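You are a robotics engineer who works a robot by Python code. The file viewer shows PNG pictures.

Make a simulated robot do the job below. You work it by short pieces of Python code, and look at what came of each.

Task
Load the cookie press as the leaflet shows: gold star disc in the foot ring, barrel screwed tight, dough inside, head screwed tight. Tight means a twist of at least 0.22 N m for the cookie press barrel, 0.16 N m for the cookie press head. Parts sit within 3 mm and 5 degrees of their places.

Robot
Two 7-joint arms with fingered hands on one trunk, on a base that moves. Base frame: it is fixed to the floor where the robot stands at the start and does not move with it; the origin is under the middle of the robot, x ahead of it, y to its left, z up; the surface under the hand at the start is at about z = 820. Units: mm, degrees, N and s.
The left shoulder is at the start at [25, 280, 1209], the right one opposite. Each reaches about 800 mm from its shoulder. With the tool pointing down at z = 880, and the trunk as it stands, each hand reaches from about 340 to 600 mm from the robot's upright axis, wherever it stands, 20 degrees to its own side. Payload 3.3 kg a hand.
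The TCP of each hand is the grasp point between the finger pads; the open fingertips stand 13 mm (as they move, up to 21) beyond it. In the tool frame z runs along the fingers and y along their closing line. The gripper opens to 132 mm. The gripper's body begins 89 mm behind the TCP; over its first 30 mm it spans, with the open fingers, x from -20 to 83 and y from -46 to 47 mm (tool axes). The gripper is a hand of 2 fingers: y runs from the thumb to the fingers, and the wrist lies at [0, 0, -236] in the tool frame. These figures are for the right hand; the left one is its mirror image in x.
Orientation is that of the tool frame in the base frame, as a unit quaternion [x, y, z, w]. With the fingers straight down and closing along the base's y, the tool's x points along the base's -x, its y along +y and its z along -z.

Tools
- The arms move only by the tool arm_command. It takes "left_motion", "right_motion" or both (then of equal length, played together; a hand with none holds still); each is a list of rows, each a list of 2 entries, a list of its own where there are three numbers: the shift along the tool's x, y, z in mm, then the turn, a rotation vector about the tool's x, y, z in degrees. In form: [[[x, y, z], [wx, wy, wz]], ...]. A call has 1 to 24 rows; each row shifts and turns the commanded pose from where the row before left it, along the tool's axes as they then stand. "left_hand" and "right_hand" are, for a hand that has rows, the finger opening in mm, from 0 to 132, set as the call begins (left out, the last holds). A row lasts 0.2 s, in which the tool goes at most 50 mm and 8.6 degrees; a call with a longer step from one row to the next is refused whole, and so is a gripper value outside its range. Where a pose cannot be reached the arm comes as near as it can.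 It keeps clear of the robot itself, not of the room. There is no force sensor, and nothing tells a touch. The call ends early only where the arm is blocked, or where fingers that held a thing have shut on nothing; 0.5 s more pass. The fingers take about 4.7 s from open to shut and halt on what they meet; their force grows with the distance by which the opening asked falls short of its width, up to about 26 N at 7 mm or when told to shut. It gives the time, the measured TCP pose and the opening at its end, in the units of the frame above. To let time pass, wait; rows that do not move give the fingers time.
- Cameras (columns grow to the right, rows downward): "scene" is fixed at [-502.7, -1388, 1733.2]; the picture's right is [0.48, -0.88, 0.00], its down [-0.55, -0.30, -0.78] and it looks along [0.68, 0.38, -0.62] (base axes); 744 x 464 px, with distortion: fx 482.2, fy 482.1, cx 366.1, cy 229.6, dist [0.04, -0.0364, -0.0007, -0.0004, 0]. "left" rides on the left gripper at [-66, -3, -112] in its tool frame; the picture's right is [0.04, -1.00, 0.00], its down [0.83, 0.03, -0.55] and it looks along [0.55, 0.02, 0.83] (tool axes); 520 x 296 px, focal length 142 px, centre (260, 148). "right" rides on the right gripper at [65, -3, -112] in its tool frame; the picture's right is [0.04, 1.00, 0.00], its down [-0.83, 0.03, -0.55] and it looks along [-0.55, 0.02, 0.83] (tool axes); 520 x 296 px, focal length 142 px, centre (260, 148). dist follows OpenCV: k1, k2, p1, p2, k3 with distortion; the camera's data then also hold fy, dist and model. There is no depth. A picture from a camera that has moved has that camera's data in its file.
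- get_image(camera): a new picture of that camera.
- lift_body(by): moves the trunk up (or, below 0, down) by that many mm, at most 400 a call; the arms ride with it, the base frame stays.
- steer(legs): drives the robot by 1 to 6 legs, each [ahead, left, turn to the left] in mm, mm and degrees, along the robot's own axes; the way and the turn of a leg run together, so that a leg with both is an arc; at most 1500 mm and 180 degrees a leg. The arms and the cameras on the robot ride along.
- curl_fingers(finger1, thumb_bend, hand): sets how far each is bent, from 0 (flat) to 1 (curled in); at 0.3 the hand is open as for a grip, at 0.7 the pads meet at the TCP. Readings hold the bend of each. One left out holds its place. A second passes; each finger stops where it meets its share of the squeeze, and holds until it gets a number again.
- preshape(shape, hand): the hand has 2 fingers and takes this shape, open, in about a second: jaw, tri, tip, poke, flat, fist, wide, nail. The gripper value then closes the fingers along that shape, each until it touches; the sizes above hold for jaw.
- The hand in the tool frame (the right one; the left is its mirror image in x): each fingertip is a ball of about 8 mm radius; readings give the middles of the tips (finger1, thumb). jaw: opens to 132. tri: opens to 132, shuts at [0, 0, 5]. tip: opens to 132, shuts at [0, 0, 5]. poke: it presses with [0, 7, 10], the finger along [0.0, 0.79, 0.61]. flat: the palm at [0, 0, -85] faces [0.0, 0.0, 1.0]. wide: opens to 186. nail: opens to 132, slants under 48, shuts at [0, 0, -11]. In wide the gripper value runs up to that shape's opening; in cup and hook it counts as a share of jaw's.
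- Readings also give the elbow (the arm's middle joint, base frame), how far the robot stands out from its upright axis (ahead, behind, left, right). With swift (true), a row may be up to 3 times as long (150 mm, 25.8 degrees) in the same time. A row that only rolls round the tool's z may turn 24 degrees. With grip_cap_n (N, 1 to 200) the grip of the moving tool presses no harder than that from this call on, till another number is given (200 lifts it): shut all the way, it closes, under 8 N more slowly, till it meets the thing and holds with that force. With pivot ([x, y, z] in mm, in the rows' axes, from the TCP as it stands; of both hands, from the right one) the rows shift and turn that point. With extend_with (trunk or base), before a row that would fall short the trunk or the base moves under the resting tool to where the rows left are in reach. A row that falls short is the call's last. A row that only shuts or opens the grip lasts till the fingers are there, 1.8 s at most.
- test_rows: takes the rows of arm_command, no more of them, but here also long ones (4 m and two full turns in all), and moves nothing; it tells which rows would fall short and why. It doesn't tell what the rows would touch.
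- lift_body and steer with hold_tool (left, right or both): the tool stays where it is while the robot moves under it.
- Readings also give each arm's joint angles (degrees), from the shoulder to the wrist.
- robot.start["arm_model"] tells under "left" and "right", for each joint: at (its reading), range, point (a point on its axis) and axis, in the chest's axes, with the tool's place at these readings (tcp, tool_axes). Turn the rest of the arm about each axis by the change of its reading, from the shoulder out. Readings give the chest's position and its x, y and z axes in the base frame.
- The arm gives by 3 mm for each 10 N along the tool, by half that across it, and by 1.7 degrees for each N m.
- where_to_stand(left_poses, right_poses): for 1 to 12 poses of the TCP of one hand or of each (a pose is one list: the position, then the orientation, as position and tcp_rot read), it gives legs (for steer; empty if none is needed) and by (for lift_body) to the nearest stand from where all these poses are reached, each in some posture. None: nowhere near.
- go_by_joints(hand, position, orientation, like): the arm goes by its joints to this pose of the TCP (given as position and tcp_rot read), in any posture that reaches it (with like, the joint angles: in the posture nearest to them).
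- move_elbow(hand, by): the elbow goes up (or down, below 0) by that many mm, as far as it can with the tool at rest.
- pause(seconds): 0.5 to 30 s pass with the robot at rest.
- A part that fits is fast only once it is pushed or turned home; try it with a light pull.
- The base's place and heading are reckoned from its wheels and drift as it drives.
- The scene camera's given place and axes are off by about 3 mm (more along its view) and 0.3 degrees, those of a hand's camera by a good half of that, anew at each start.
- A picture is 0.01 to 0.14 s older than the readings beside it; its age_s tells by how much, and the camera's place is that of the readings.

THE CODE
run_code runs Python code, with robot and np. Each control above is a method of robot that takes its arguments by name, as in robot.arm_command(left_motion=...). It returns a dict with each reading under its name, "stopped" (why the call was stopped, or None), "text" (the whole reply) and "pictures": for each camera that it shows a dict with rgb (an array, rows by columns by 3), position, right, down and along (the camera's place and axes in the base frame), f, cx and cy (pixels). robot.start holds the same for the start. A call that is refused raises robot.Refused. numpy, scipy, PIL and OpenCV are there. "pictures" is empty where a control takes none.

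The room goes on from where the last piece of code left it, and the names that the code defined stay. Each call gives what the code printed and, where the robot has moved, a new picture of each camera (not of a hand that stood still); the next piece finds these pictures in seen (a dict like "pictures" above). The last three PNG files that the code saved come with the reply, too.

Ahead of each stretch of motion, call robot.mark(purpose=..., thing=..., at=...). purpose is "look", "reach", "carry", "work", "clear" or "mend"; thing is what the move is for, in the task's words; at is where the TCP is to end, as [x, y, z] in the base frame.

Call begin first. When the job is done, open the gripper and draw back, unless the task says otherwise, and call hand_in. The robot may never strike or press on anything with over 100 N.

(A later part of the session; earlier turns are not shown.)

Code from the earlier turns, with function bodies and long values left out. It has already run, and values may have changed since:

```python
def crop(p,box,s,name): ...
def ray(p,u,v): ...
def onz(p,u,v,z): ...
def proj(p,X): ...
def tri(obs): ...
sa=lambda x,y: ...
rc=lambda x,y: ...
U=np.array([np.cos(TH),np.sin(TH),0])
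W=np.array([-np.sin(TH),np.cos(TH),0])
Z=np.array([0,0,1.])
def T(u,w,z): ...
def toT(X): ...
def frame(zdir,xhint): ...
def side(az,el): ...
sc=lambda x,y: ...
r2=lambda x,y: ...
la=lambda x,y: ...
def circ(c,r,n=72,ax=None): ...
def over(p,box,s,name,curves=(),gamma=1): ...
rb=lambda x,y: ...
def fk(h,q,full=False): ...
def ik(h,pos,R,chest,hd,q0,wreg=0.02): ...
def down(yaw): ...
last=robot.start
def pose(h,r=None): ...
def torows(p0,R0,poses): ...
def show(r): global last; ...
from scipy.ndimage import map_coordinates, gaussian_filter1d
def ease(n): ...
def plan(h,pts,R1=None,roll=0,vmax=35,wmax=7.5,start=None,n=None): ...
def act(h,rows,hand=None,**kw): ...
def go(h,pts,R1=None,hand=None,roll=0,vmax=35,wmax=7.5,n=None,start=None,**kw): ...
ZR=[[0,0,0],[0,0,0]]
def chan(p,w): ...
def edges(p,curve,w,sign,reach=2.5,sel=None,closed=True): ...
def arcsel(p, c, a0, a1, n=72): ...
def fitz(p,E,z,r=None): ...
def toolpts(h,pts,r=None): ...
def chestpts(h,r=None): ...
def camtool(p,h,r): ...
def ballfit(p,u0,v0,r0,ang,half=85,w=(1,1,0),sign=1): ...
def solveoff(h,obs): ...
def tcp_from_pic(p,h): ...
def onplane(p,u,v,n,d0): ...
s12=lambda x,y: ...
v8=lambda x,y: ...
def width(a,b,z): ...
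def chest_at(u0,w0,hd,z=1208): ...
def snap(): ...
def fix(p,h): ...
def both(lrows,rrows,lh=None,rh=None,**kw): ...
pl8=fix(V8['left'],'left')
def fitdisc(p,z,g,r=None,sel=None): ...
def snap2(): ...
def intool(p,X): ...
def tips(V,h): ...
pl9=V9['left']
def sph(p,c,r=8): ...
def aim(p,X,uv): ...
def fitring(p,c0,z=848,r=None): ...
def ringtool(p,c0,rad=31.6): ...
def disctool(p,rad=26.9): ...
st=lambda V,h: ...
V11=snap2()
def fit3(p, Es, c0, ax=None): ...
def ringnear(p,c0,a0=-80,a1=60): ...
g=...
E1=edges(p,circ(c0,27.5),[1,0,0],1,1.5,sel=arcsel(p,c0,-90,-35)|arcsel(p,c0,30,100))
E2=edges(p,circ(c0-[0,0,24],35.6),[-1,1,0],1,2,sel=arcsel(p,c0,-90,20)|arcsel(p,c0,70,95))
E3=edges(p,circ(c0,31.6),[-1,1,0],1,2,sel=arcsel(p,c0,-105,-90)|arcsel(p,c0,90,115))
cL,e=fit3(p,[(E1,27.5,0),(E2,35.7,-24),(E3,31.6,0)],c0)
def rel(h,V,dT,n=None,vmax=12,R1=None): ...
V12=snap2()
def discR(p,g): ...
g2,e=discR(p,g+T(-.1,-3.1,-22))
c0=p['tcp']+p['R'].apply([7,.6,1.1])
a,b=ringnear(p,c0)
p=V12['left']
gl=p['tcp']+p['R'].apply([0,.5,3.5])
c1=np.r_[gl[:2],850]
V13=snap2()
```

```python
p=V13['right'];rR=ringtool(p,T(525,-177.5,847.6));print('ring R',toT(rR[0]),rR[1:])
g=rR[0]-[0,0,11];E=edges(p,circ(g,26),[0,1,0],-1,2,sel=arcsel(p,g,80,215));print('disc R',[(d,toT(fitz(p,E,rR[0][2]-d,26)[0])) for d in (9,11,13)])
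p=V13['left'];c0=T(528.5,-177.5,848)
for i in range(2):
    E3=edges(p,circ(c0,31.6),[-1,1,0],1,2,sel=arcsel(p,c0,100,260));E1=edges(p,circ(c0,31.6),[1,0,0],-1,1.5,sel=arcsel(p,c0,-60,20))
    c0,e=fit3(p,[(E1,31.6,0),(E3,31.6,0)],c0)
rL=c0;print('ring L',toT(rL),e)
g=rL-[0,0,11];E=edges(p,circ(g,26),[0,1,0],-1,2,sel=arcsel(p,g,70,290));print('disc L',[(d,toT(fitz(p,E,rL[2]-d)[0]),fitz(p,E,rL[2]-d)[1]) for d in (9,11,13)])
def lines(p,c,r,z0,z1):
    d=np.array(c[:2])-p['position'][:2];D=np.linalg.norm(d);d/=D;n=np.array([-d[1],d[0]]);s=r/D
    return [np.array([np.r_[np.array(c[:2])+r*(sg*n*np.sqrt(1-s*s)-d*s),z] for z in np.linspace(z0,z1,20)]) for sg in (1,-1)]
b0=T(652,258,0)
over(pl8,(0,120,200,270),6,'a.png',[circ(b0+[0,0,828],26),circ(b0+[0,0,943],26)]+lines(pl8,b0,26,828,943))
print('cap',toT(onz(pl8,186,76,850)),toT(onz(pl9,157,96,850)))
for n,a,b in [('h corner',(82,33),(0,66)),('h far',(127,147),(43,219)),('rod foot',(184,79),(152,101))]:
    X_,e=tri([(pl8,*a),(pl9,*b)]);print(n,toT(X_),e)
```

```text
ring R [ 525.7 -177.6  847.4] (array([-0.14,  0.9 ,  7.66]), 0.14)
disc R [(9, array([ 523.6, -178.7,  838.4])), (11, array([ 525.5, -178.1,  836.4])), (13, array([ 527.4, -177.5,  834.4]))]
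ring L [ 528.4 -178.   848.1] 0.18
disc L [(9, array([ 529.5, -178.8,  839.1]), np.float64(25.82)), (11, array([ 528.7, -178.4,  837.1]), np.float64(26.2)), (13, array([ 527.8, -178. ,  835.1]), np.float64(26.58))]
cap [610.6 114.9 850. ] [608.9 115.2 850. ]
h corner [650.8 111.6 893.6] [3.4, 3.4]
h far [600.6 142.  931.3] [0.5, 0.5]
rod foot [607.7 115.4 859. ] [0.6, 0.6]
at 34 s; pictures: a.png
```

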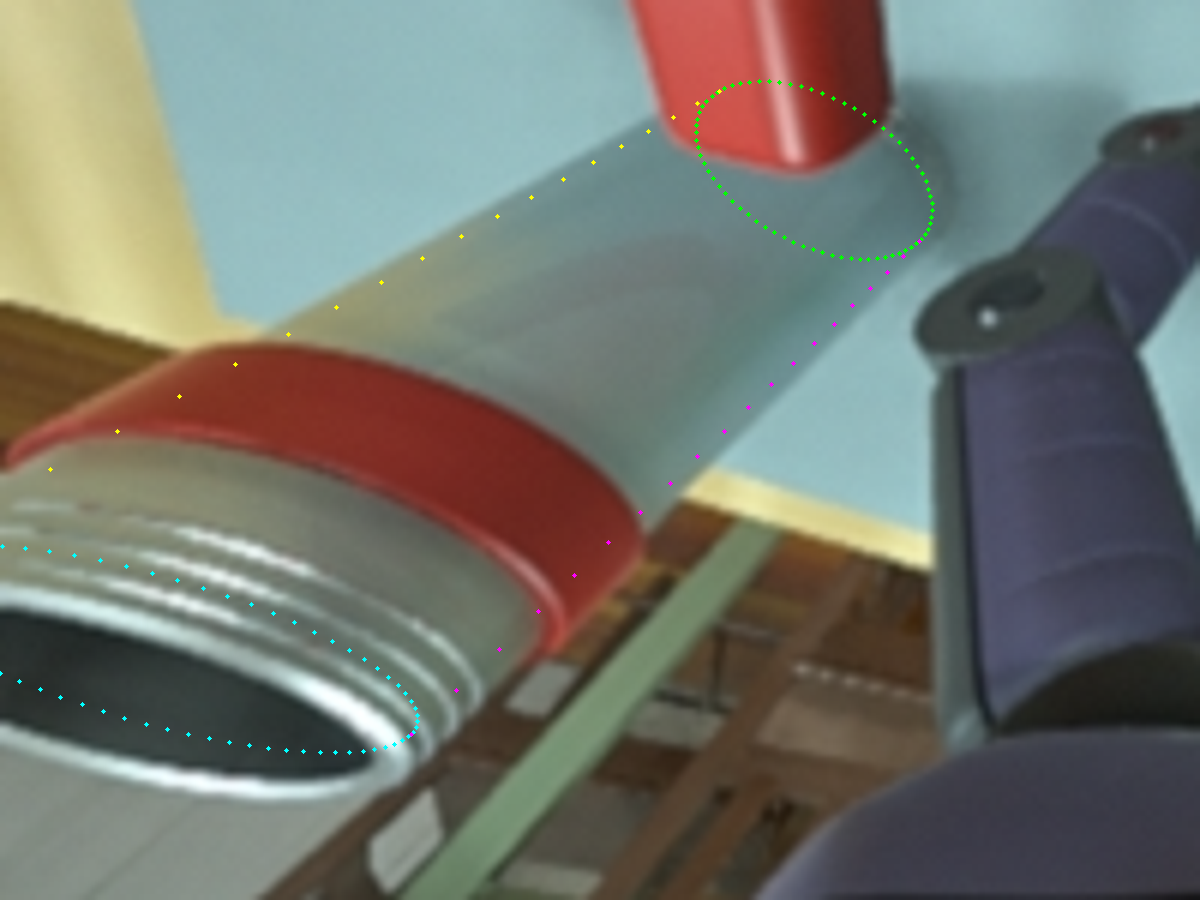

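```python
def yawof(R):
    M=R.as_matrix();return np.degrees(np.arctan2(-M[:,0]@W,-M[:,0]@U))
def vplan(V,pts,dyaw=0,vmax=40,wmax=22,n=None,p0=None,y0=None):
    # left tool taken as exactly vertical: rows only roll
    p0=V['left']['tcp'] if p0 is None else p0;y0=yawof(V['left']['R']) if y0 is None else y0
    rows=plan('left',pts,down(y0+dyaw),roll=-dyaw,vmax=vmax,wmax=wmax,start=(p0,down(y0)),n=n)
    return [[r[0],[0,0,r[1][2]]] for r in rows]
lr=vplan(V13,[T(532,-168,930),T(570,0,1005),T(625,185,1008),T(646,248,985)],275);print(len(lr))
t=robot.test_rows(left_motion=lr)['text'];print(t)
if t.startswith('every'):
    robot.mark(purpose='reach',thing='cookie press barrel',at=list(T(646,248,940)))
    act('left',lr,74);V14=snap2()
    print(ringtool(V14['right'],rR[0])[1:],last['right_fingertips'])
    crop(V14['left'],(180,30,340,190),7,'a.png')
```

```text
17
every row is in reach
left fingertips at the last pose, as now bent (base frame): [[719.0, -65.0, 980.0], [660.0, -14.0, 980.0]]
Traceback (most recent call last):
  File "code33", line 13, in <module>
    act('left',lr,74);V14=snap2()
    ~~~^^^^^^^^^^^^^^
  File "code9", line 24, in act
    return show(robot.arm_command(**a,**kw))
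                ~~~~~~~~~~~~~~~~~^^^^^^^^^^
Refused: row 2 steps farther than a row can; nothing moved
at 34 s; pictures: scene
```

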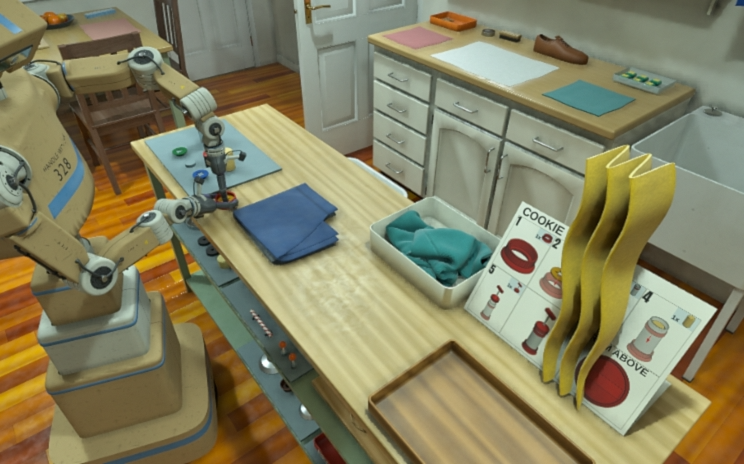

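```python
lr=plan('left',[T(532,-168,930),T(570,0,1005),T(625,185,1008),T(646,248,985)],down(115),roll=-137,vmax=42,wmax=8.5,start=st(V13,'left'));print(len(lr))
t=robot.test_rows(left_motion=lr)['text'];print(t)
if t.startswith('every'):
    robot.mark(purpose='reach',thing='cookie press barrel',at=list(T(646,248,940)))
    act('left',lr,74);V14=snap2()
    print(ringtool(V14['right'],rR[0])[1:],last['right_fingertips'])
    crop(V14['left'],(180,30,340,190),7,'a.png')
```

```text
18
every row is in reach
left fingertips at the last pose, as now bent (base frame): [[651.0, -39.0, 977.0], [729.0, -38.0, 977.0]]
t 38.6 stopped None
left [691.2 -38.7 981.3] T [645.9 249.2 981.3] z [-0.0042 -0.0071 -1.    ] yaw 115.27 open 73.1 q [119.2, 45.6, -139.1, 49.6, -80.8, 33.0, -47.4]
right [ 402.4 -377.1  840.1] T [ 521.9 -178.1  840.1] z [ 0.9105  0.0728 -0.407 ] yaw -151.28 open 60.0 q [15.2, -3.9, -44.6, 84.8, -7.2, -30.6, 98.7]
base [-1.8, -155.9, -43.3] chest [4.7, -159.6, 1207.5]
pic tcp [645.2 250.  983.3] [ 522.2 -177.5  841.1]
(array([-0.34,  0.8 ,  7.89]), 0.1) [[0.3, 38.0, 5.3], [0.3, -38.6, 3.5]]
at 39 s; pictures: scene, left, a.png
```

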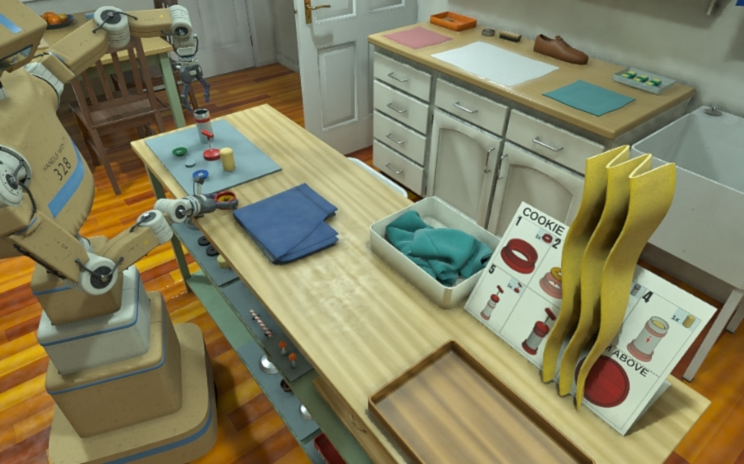

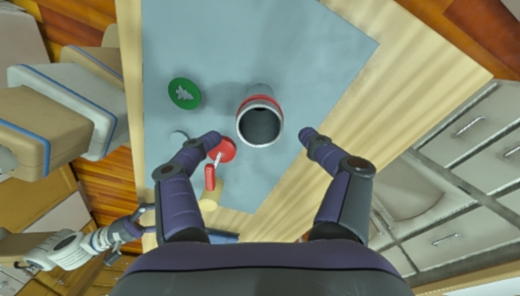

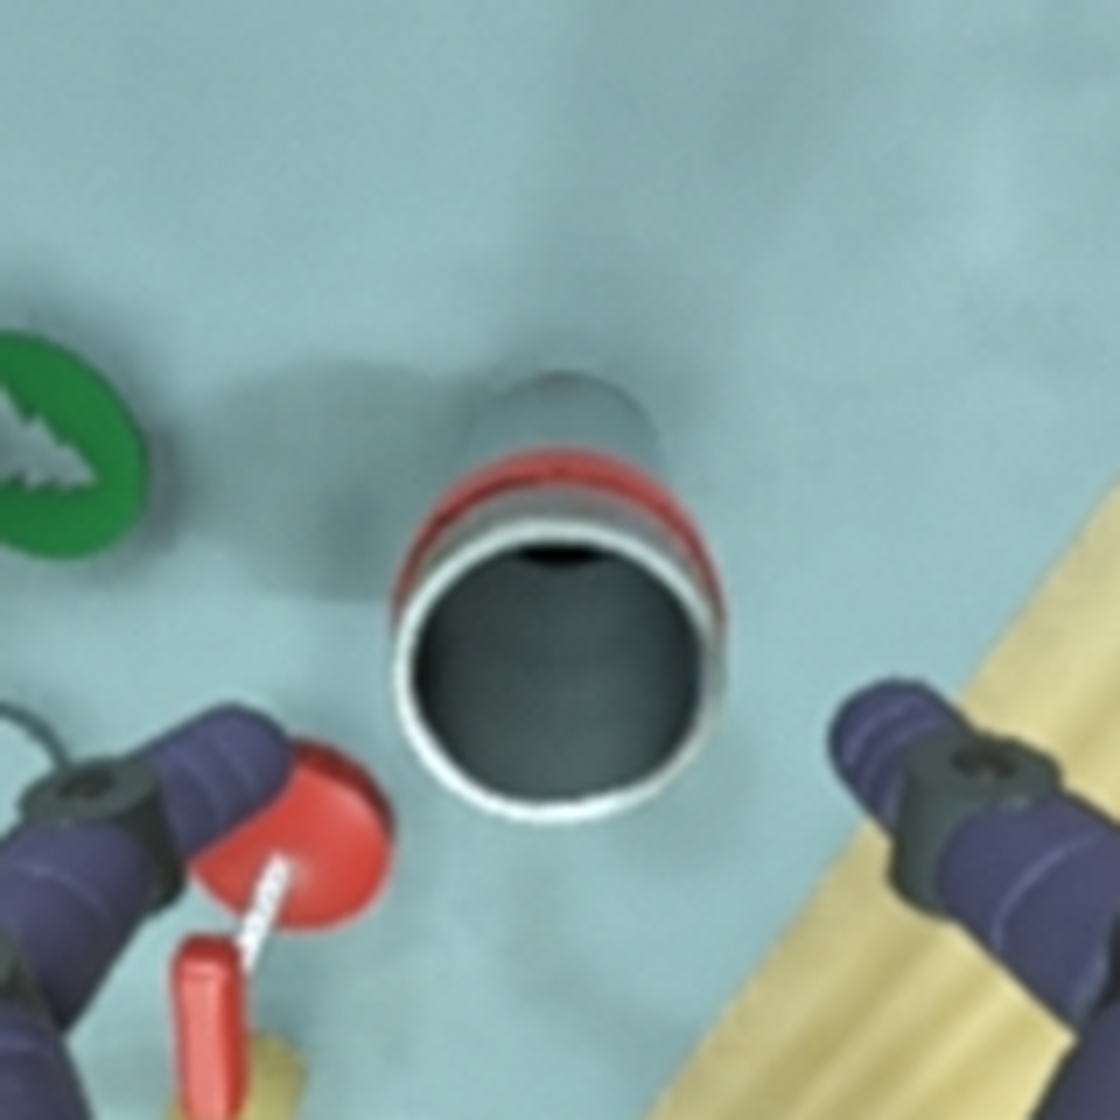

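```python
LUM=[.3,.59,.11]
def mouth(p,c0,z,r=None,sel=None,r0=23.3):
    for i in range(2):
        E=edges(p,circ(c0,r0),LUM,1,2.5,sel=sel);a=fitz(p,E,z,r);c0=a[0]
    return a,E
p=V14['left']
for z in (942,946,950,954):
    a,E=mouth(p,onz(p,259.3,125.3,z),z);print(toT(a[0]),a[1:],intool(p,a[0]))
cb=T(646,245,828);Eb=edges(p,circ(cb,26),LUM,1,2,sel=arcsel(p,cb,-60,60));print('bottom',toT(fitz(p,Eb,828,26)[0]),toT(onz(p,180+562/7-.5,30+373/7-.5,828)))
a,E=mouth(p,onz(p,259.3,125.3,948),948);m=a[0]
over(p,(220,70,300,160),12,'a.png',[circ(m,a[1]),circ(m,26.3),circ(np.r_[m[:2],828],26)])
over(pl8,(0,120,200,270),6,'b.png',[circ(m,a[1]),circ(m-[0,0,19],27.5),circ(np.r_[m[:2],828],26),circ(m-[0,0,31],27.5)]+lines(pl8,m,26.3,828,948))
```

```text
[647.5 243.6 942. ] (np.float64(24.88), 0.19) [ 6.47  0.38 41.3 ]
[646.8 245.4 946. ] (np.float64(24.23), 0.18) [ 4.58  0.28 37.29]
[646.1 247.2 950. ] (np.float64(23.59), 0.15) [ 2.69  0.18 33.28]
[645.4 249.  954. ] (np.float64(22.94), 0.16) [ 0.81  0.07 29.26]
bottom [645.3 248.  828. ] [635.9 271.8 828. ]
at 39 s; pictures: a.png, b.png
```

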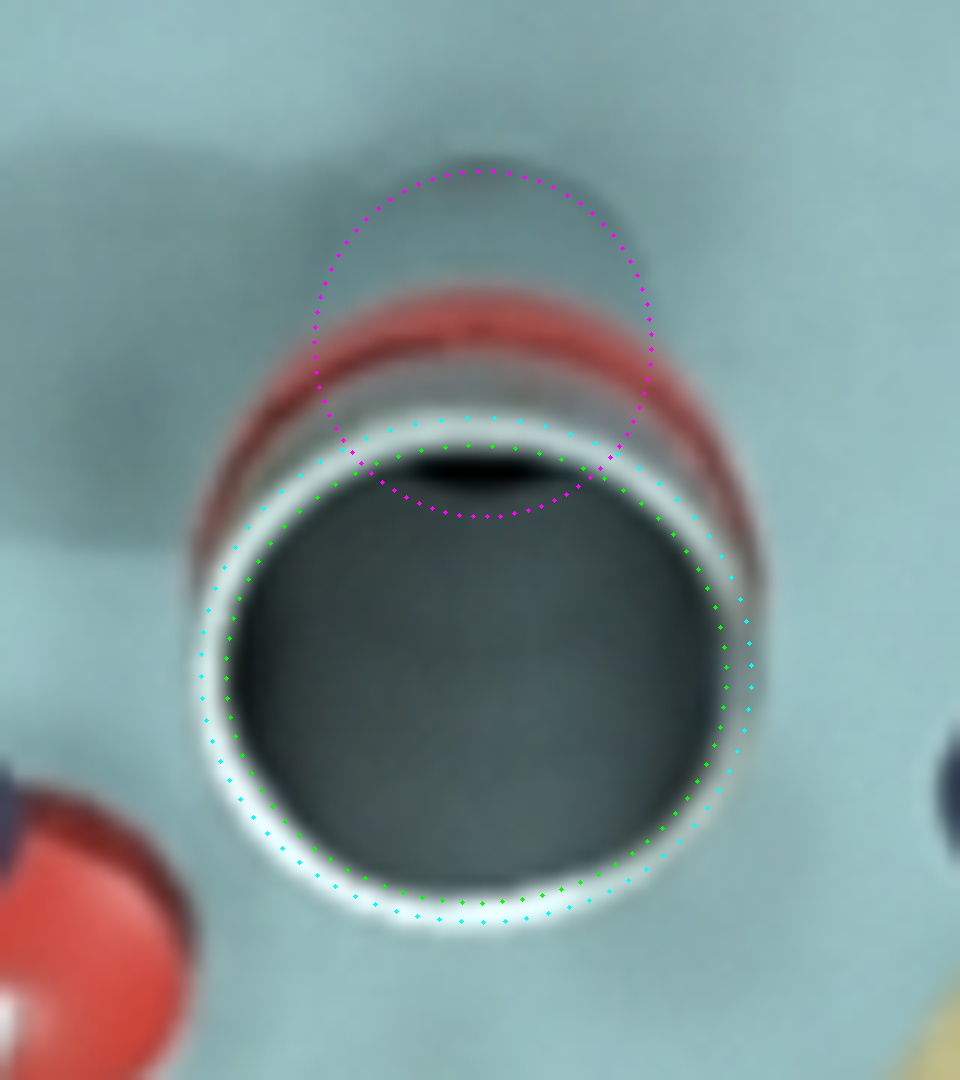

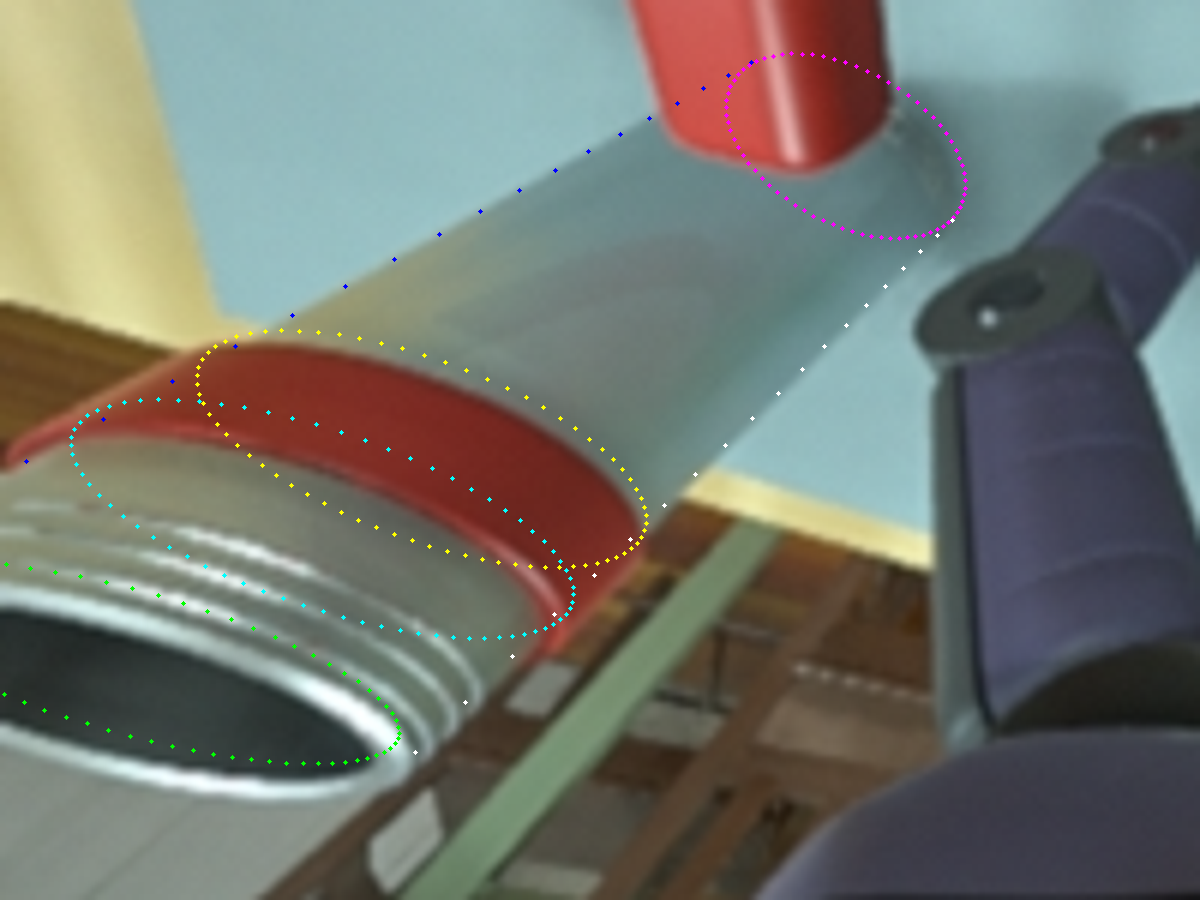

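```python
lr=plan('left',[T(645.7,248.1,944)],down(115),n=4,vmax=20,start=st(V14,'left'))
act('left',lr,63);V15=snap2();p=V15['left']
for z in (948,951,954):
    a,E=mouth(p,T(645.7,248.1,952),z);print(toT(a[0]),a[1:],intool(p,a[0]))
def mouthS(p,c0,rad=23.25,sel=None):
    a,E=mouth(p,c0,c0[2],sel=sel);X=p['position']+(a[0]-p['position'])*rad/a[1];return X
m=mouthS(p,T(645.7,248.1,952));print(toT(m),intool(p,m),last['left_fingertips'])
over(p,(205,70,315,175),10,'a.png',[circ(m,23.25),circ(m,26.3),circ(np.r_[m[:2],828],26)])
```

```text
t 39.9 stopped None
left [689.4 -41.  943.2] T [645.2 246.3 943.2] z [ 0.0014 -0.0014 -1.    ] yaw 115.27 open 62.3 q [114.6, 48.3, -135.4, 53.8, -76.2, 28.3, -42.8]
right [ 403.5 -377.2  839.5] T [ 523.  -177.7  839.5] z [ 0.9105  0.0728 -0.407 ] yaw -151.28 open 60.0 q [15.2, -3.9, -44.6, 84.8, -7.2, -30.6, 98.7]
base [-1.8, -155.9, -43.3] chest [4.8, -159.5, 1207.5]
pic tcp [645.7 246.7 944.9] [ 522.2 -177.5  841.1]
[647.  245.5 948. ] (np.float64(24.15), 0.17) [ 1.56 -0.65 -3.08]
[646.2 247.2 951. ] (np.float64(23.49), 0.13) [-0.29 -0.74 -6.09]
[645.5 248.9 954. ] (np.float64(22.84), 0.13) [-2.13 -0.81 -9.09]
[646.  247.9 952.1] [-0.96 -0.76 -7.18] [[0.4, 39.1, 5.0], [-0.4, -39.9, 4.8]]
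at 40 s; pictures: scene, left, a.png
```

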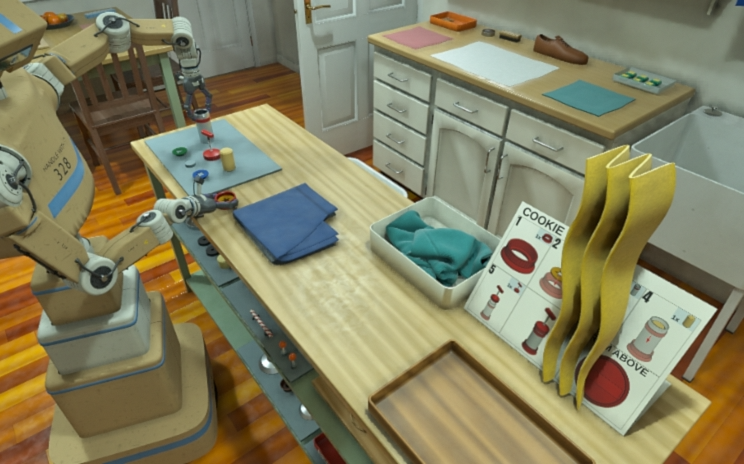

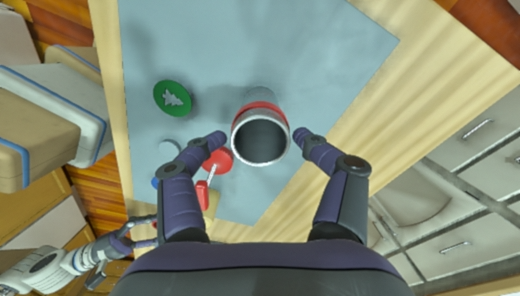

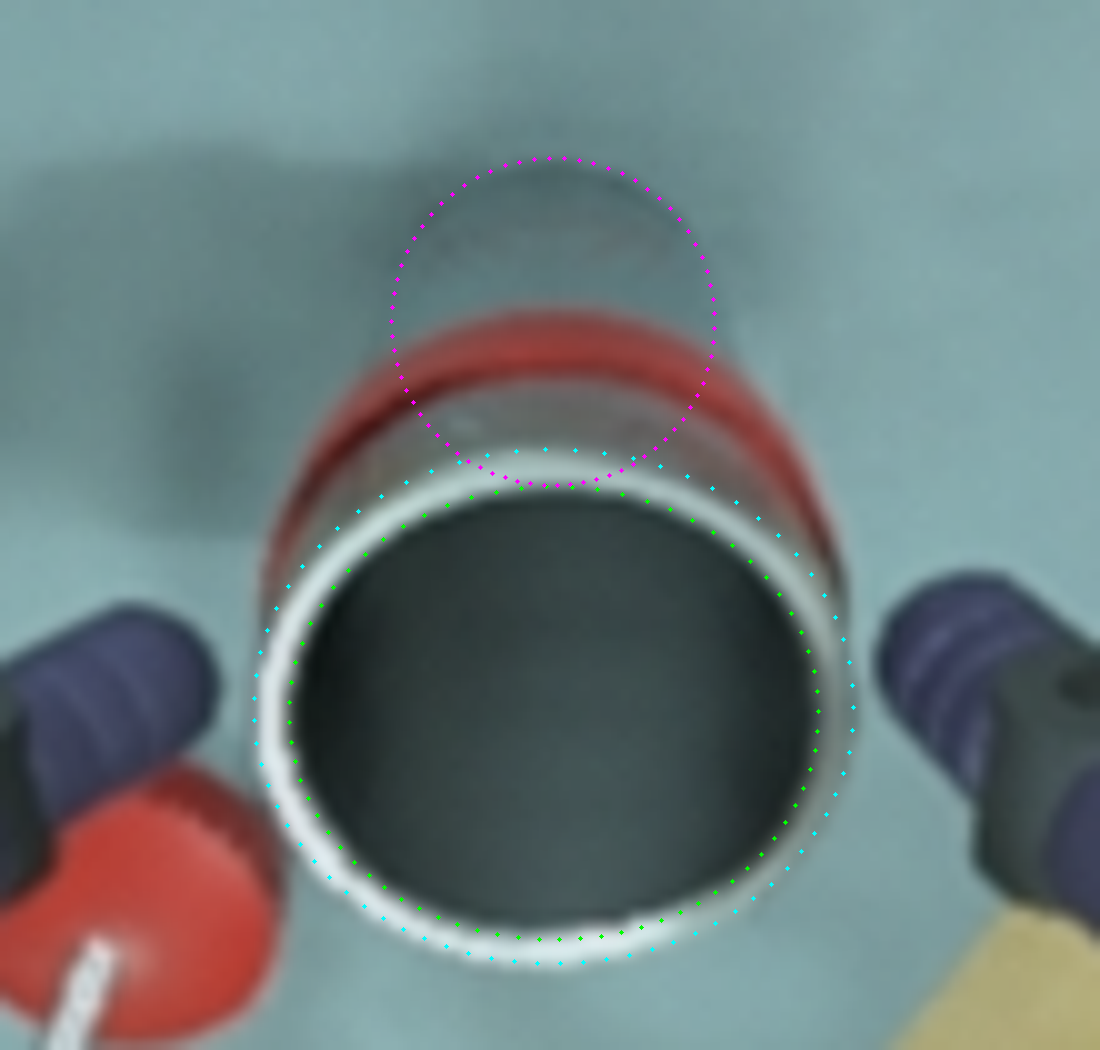

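```python
act('left',[[[-.8,-1.0,1.0],[0,0,0]],ZR],0,grip_cap_n=6)
V16=snap2();p=V16['left'];m=mouthS(p,m);print(intool(p,m),last['left_fingertips'])
p0,R0=st(V16,'left')
up=[(p0+[0,0,5],R0),(p0+T(-1,0,17),R0)]
lr=torows(p0,R0,up)+plan('left',[T(625,243,982),T(555,205,993),T(518,110,995),T(517,-30,993),T(528,-178,980)],down(255),roll=-140,vmax=38,wmax=8.5,start=up[-1]);print(len(lr))
t=robot.test_rows(left_motion=lr)['text'];print(t)
if t.startswith('every') and 48<last['left_opening']<55 and abs(intool(p,m)[0])<1.2:
    robot.mark(purpose='carry',thing='cookie press barrel',at=list(T(528,-178,960)))
    act('left',lr);V17=snap2();p=V17['left']
    m=mouthS(p,p['tcp']+[0,0,8]);print(toT(m),intool(p,m),last['left_fingertips'])
    crop(V17['left'],(200,50,320,180),8,'a.png');crop(V17['right'],(130,0,390,200),5,'b.png');crop(V17['scene'],(180,120,270,220),10,'c.png')
```

```text
t 40.7 stopped None
left [689.8 -41.5 941.7] T [645.8 246.  941.7] z [ 0.0014 -0.0014 -1.    ] yaw 115.27 open 51.0 q [114.3, 48.1, -135.6, 53.2, -76.0, 28.6, -43.1]
right [ 403.5 -377.2  839.5] T [ 523.  -177.7  839.5] z [ 0.9105  0.0728 -0.407 ] yaw -151.28 open 60.0 q [15.2, -3.9, -44.6, 84.8, -7.2, -30.6, 98.7]
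base [-1.8, -155.9, -43.3] chest [4.8, -159.5, 1207.5]
pic tcp [646.6 247.9 942.7] [ 522.2 -177.5  841.1]
[-0.48  0.52 -7.6 ] [[0.2, 34.3, 5.1], [0.3, -34.6, 5.1]]
20
every row is in reach
left fingertips at the last pose, as now bent (base frame): [[431.0, -399.0, 972.0], [379.0, -356.0, 973.0]]
t 45.9 stopped None
left [ 405.4 -378.4  977. ] T [ 525.2 -178.   977. ] z [ 0.001   0.0027 -1.    ] yaw -105.65 open 48.8 q [113.8, 1.9, -113.7, 71.7, -75.6, 28.2, 162.0]
right [ 403.  -378.   840.2] T [ 522.8 -178.7  840.2] z [ 0.9106  0.0717 -0.407 ] yaw -151.51 open 60.0 q [15.2, -4.0, -44.7, 84.6, -6.9, -30.5, 98.5]
base [-1.8, -155.9, -43.3] chest [4.1, -161.5, 1208.9]
pic tcp [ 524.  -177.4  980.6] [ 522.4 -179.2  840.9]
[ 524.5 -178.1  988.4] [-0.55  0.62 -7.77] [[-0.3, 32.7, 5.1], [-0.2, -32.9, 4.9]]
at 46 s; pictures: scene, left, a.png, b.png, c.png
```

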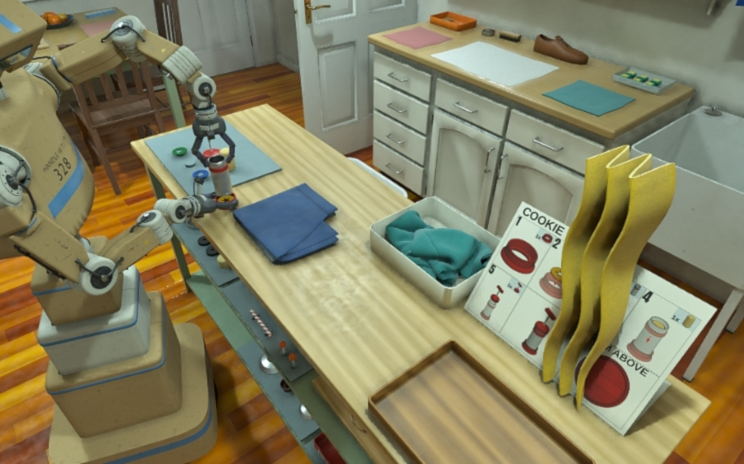

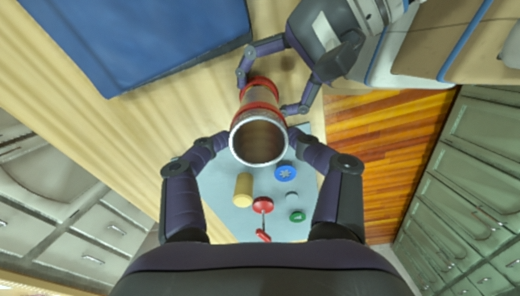

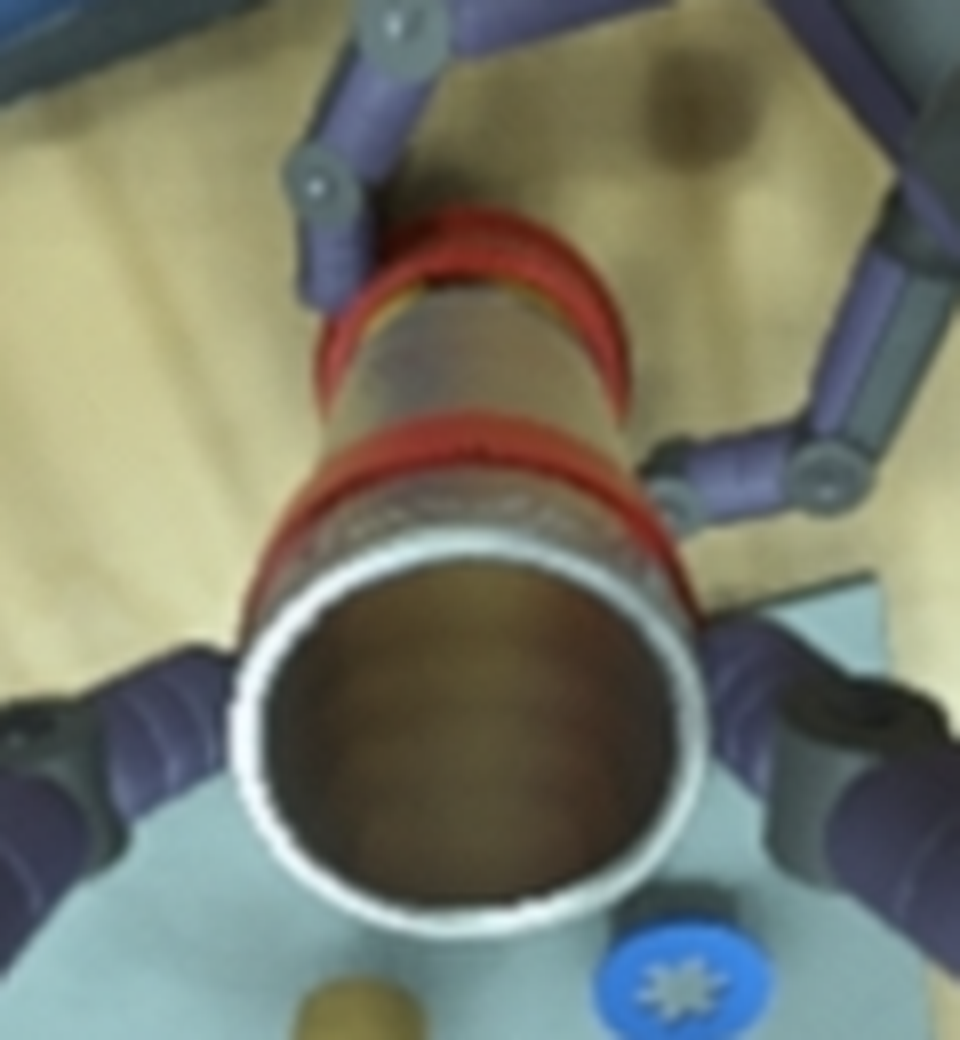

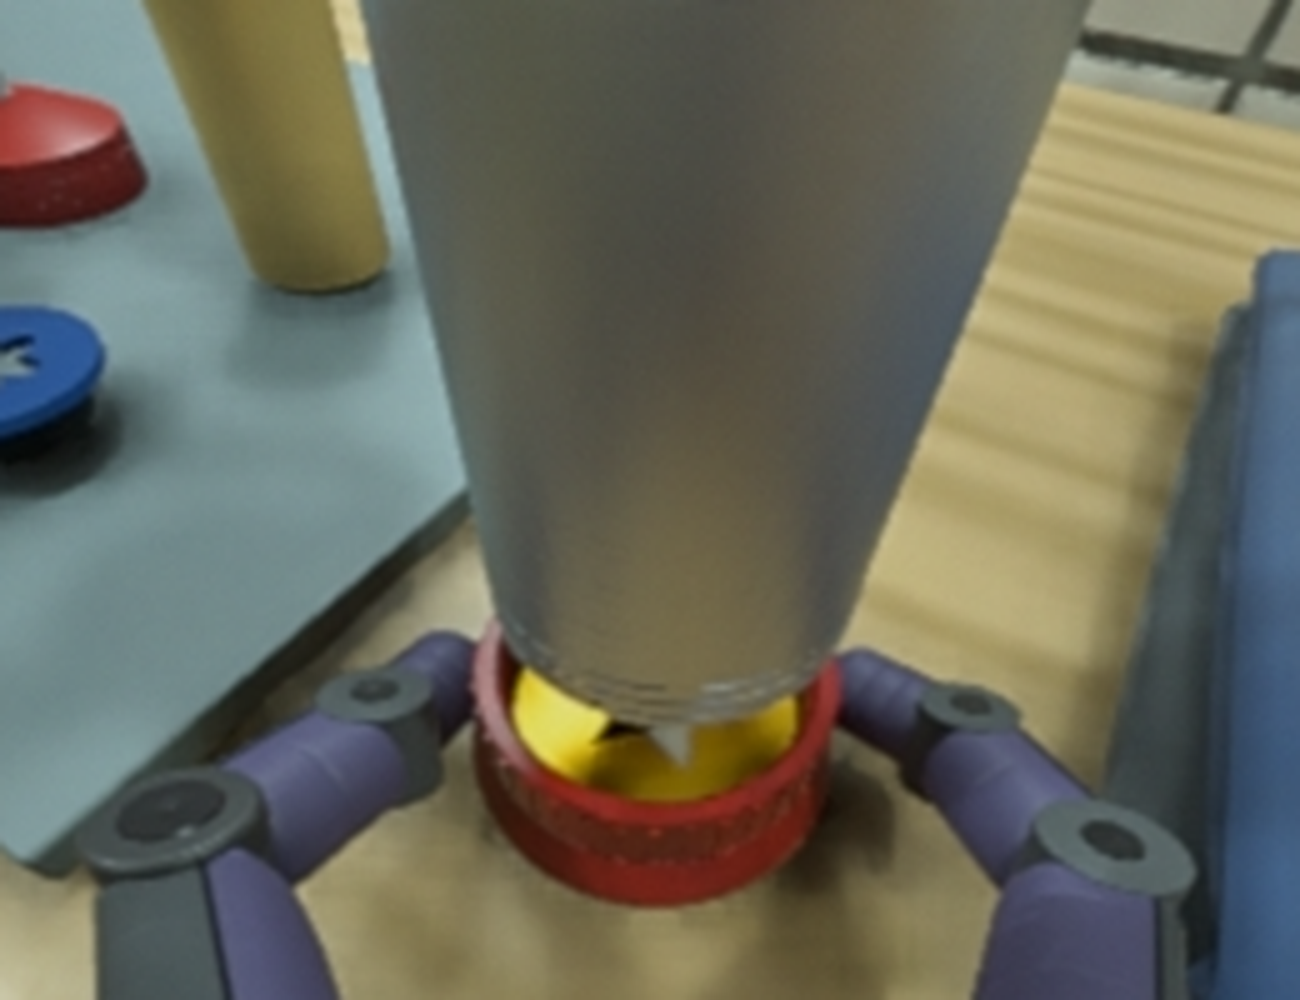

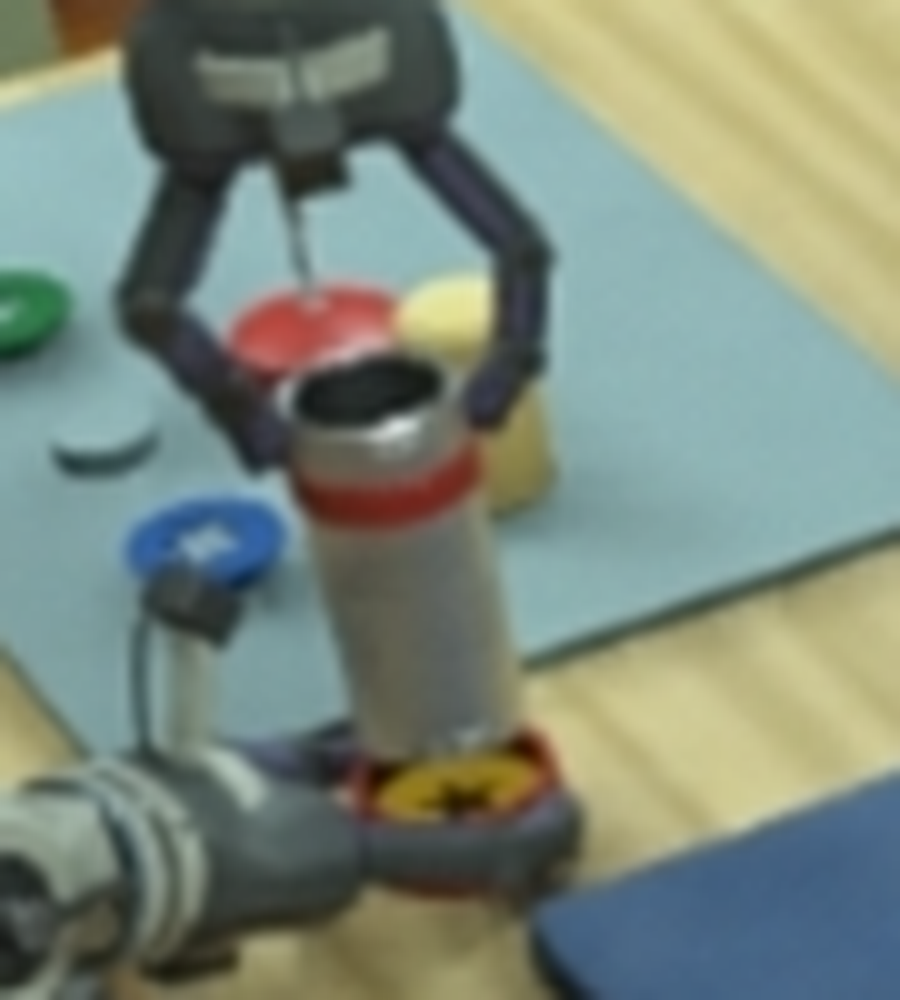

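```python
def edgesC(p,curve,reach=3):
    q=proj(p,curve);t=np.gradient(q,axis=0);nrm=np.c_[t[:,1],-t[:,0]];nrm/=np.linalg.norm(nrm,axis=1)[:,None]
    s=np.arange(-reach-1,reach+1.01,.1);out=[];im=p['rgb'].astype(float)
    for i in range(len(q)):
        if not(2<q[i,0]<im.shape[1]-3 and 2<q[i,1]<im.shape[0]-3):continue
        pts=q[i]+np.outer(s,nrm[i])
        g=sum(gaussian_filter1d(map_coordinates(im[...,k],[pts[:,1],pts[:,0]],order=1,mode='nearest'),5,order=1)**2 for k in range(3))
        g[:10]=0;g[-10:]=0;k=np.argmax(g)
        if 10<k<len(s)-11:out.append(pts[k])
    return np.array(out)
def cylfit(p,segs,r,reach=4):
    # segs: two rough pixel segments along the silhouette
    Ns=[];o=p['position']
    for a,b in segs:
        cur=np.array([o+100*ray(p,*(np.array(a)+(np.array(b)-a)*s))[1] for s in np.linspace(0,1,30)])
        E=edgesC(p,cur,reach);D=np.array([ray(p,*e)[1] for e in E]);w=np.ones(len(D))
        for i in range(6):
            n=np.linalg.svd(D*w[:,None])[2][-1];w=1/np.sqrt(1+((D@n)*140/.15)**2)
        Ns.append((n,D.mean(0)))
    n1,n2=Ns[0][0],Ns[1][0]
    if n1@Ns[1][1]<0:n1=-n1
    if n2@Ns[0][1]<0:n2=-n2
    ax=np.cross(n1,n2);ax/=ax[2]
    at=lambda z,r=r:np.linalg.solve(np.array([n1,n2,Z]),[r+n1@o,r+n2@o,z])
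    return at,ax
p=V17['right'];f5=lambda x,y:np.array([130+x/5-.5,y/5-.5])
at,ax=cylfit(p,[(f5(368,30),f5(490,570)),(f5(1078,30),f5(858,600))],26.3)
print('tilt deg',np.degrees([ax@U,ax@W]),[toT(at(865,r)) for r in (26,26.3,26.6)],toT(at(980)))
a,b=ringnear(p,p['tcp']+p['R'].apply([7,.6,1.1]),-80,80);print('ring',toT(a[0]),toT(b[0]))
cb=at(866);over(p,(200,80,330,200),8,'a.png',[circ(cb,26.3),circ(a[0],31.6),circ(b[0],35.3)])
p=V17['left'];c0=T(526,-177,848)
for i in range(2):
    E=edges(p,circ(c0-[0,0,24],35.7),[-1,1,0],1,2.5,sel=arcsel(p,c0,-15,85));E3=edges(p,circ(c0,31.6),[-1,1,0],1,2,sel=arcsel(p,c0,-95,-70)|arcsel(p,c0,75,95))
    c0,e=fit3(p,[(E,35.7,-24),(E3,31.6,0)],c0)
print('L ring',toT(c0),e,intool(p,c0))
cb=p['tcp']+p['R'].apply([-.5,.6,115]);print(toT(cb))
over(p,(230,65,290,120),16,'b.png',[circ(c0-[0,0,24],35.7),circ(c0,31.6),circ(cb,26.3)])
```

```text
tilt deg [-0.39 -0.06] [array([ 524.5, -180.2,  865. ]), array([ 525.2, -179.8,  865. ]), array([ 526. , -179.4,  865. ])] [ 524.5 -179.9  980. ]
ring [ 526.1 -178.   846.9] [ 525.6 -178.5  822.9]
L ring [ 524.1 -178.5  857.8] 0.42 [ -1.43   0.32 122.83]
[ 524.6 -177.7  865.6]
at 46 s; pictures: a.png, b.png
```

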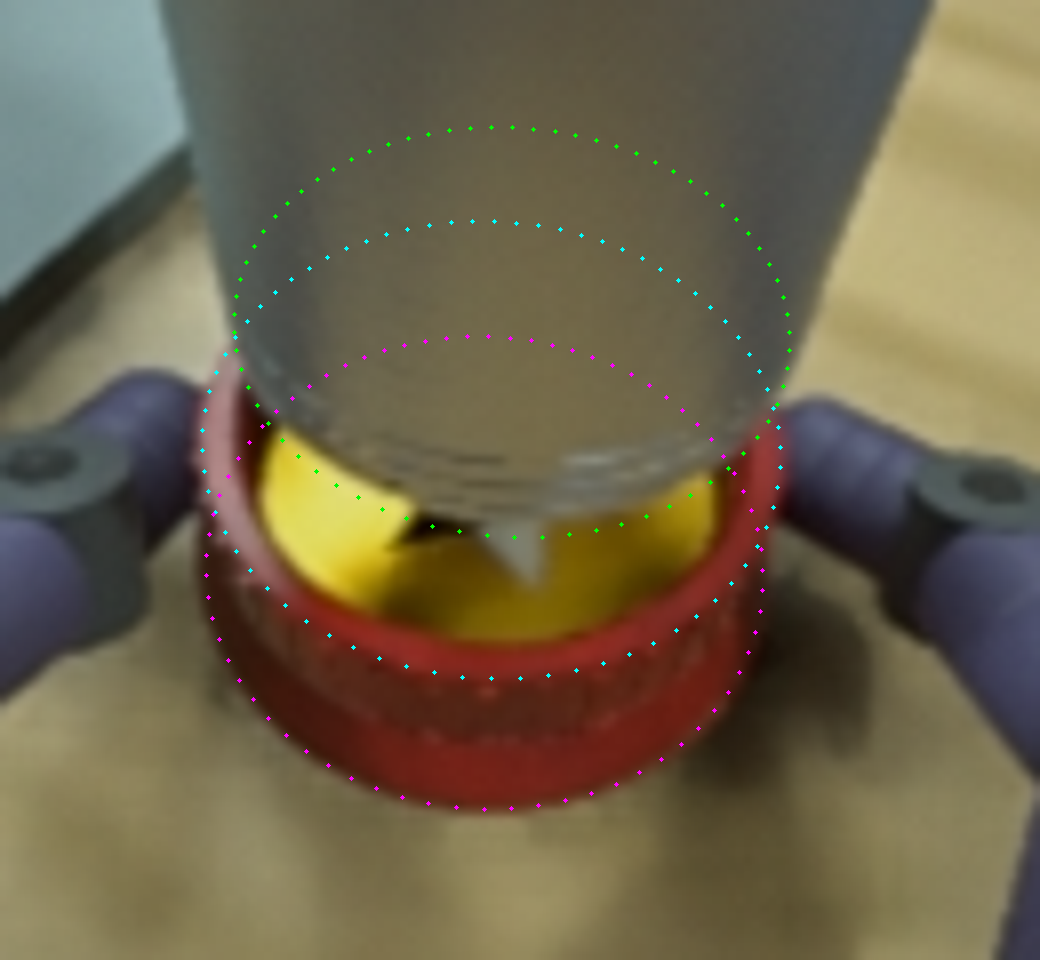

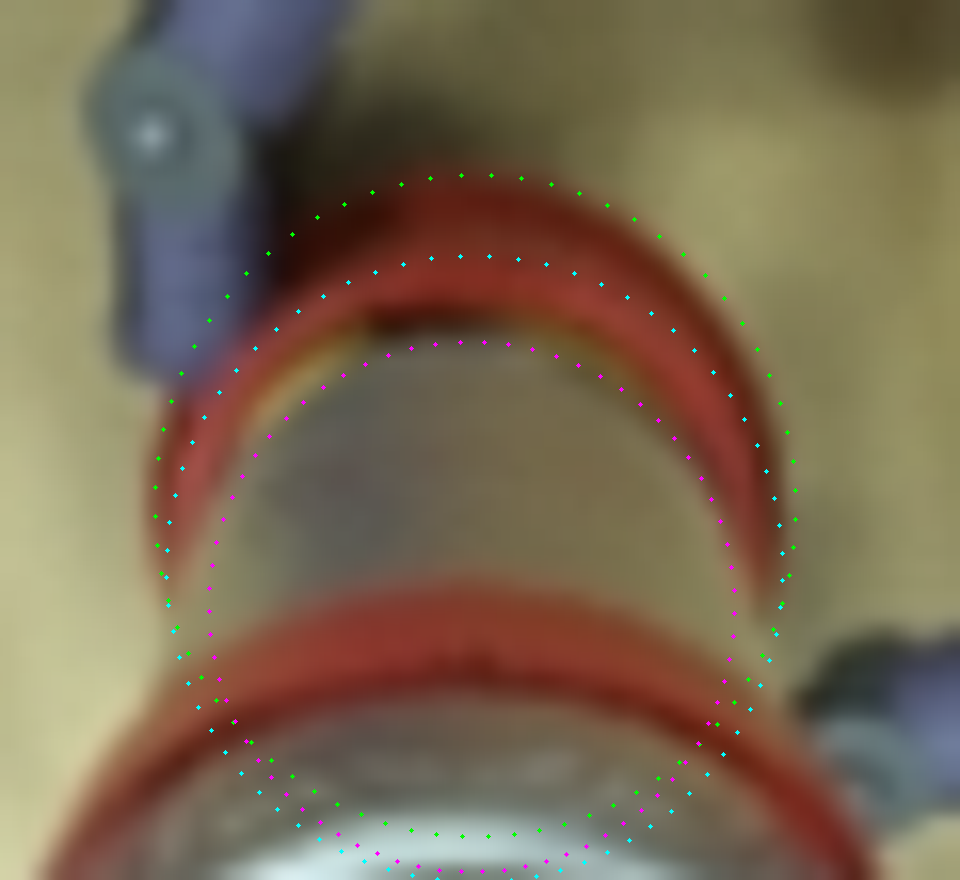

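```python
p0,R0=st(V17,'left');d=T(.7,1.6,0)
lr=torows(p0,R0,[(p0+d*k-[0,0,z],R0) for k,z in [(.6,4),(1,11),(1,17),(1,21),(1,24)]])
act('left',lr)
def barrelR(V,name='a.png',zb=None):
    p=V['right'];a,b=ringnear(p,p['tcp']+p['R'].apply([7,.6,1.1]),-80,80);rc_=np.r_[(a[0][:2]+b[0][:2])/2,a[0][2]]
    segs=[tuple(proj(p,l[[0,-1]])) for l in lines(p,rc_,26.3,rc_[2]+22,rc_[2]+85)]
    at,ax=cylfit(p,segs,26.3,6)
    print('ring',toT(rc_),'in tool',intool(p,rc_),'barrel-ring',toT(at(rc_[2])-rc_),'tilt',np.degrees([ax@U,ax@W]))
    if name:over(p,(200,90,330,200),8,name,[circ(rc_,31.6),circ(at(rc_[2]),26.3)],gamma=.7)
    return rc_,at
def mL(V):
    p=V['left'];m=mouthS(p,p['tcp']+[0,0,8]);m=mouthS(p,m);print('mouth',toT(m),intool(p,m));return m
V18=snap2();barrelR(V18);mL(V18)
crop(V18['scene'],(180,120,270,220),10,'c.png');crop(V18['right'],(0,0,520,296),2,'b.png')
```

```text
t 47.2 stopped None
left [ 408.1 -375.8  954.4] T [ 526.6 -174.6  954.4] z [ 0.001   0.0027 -1.    ] yaw -105.65 open 48.8 q [110.6, 3.2, -113.9, 73.2, -73.9, 24.8, 162.8]
right [ 403.1 -377.9  840.2] T [ 522.9 -178.5  840.2] z [ 0.9104  0.0745 -0.407 ] yaw -151.43 open 60.0 q [15.2, -4.0, -44.7, 84.6, -6.9, -30.5, 98.5]
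base [-1.8, -155.9, -43.3] chest [4.1, -161.5, 1208.9]
pic tcp [ 525.4 -173.2  954.6] [ 522.4 -179.   840.9]
ring [ 525.4 -178.   846.9] in tool [6.7  0.55 0.43] barrel-ring [0.4 1.3 0. ] tilt [-0.31  0.84]
mouth [ 526.1 -173.2  961.4] [ 0.2   0.67 -6.85]
at 47 s; pictures: scene, left, a.png, c.png, b.png
```

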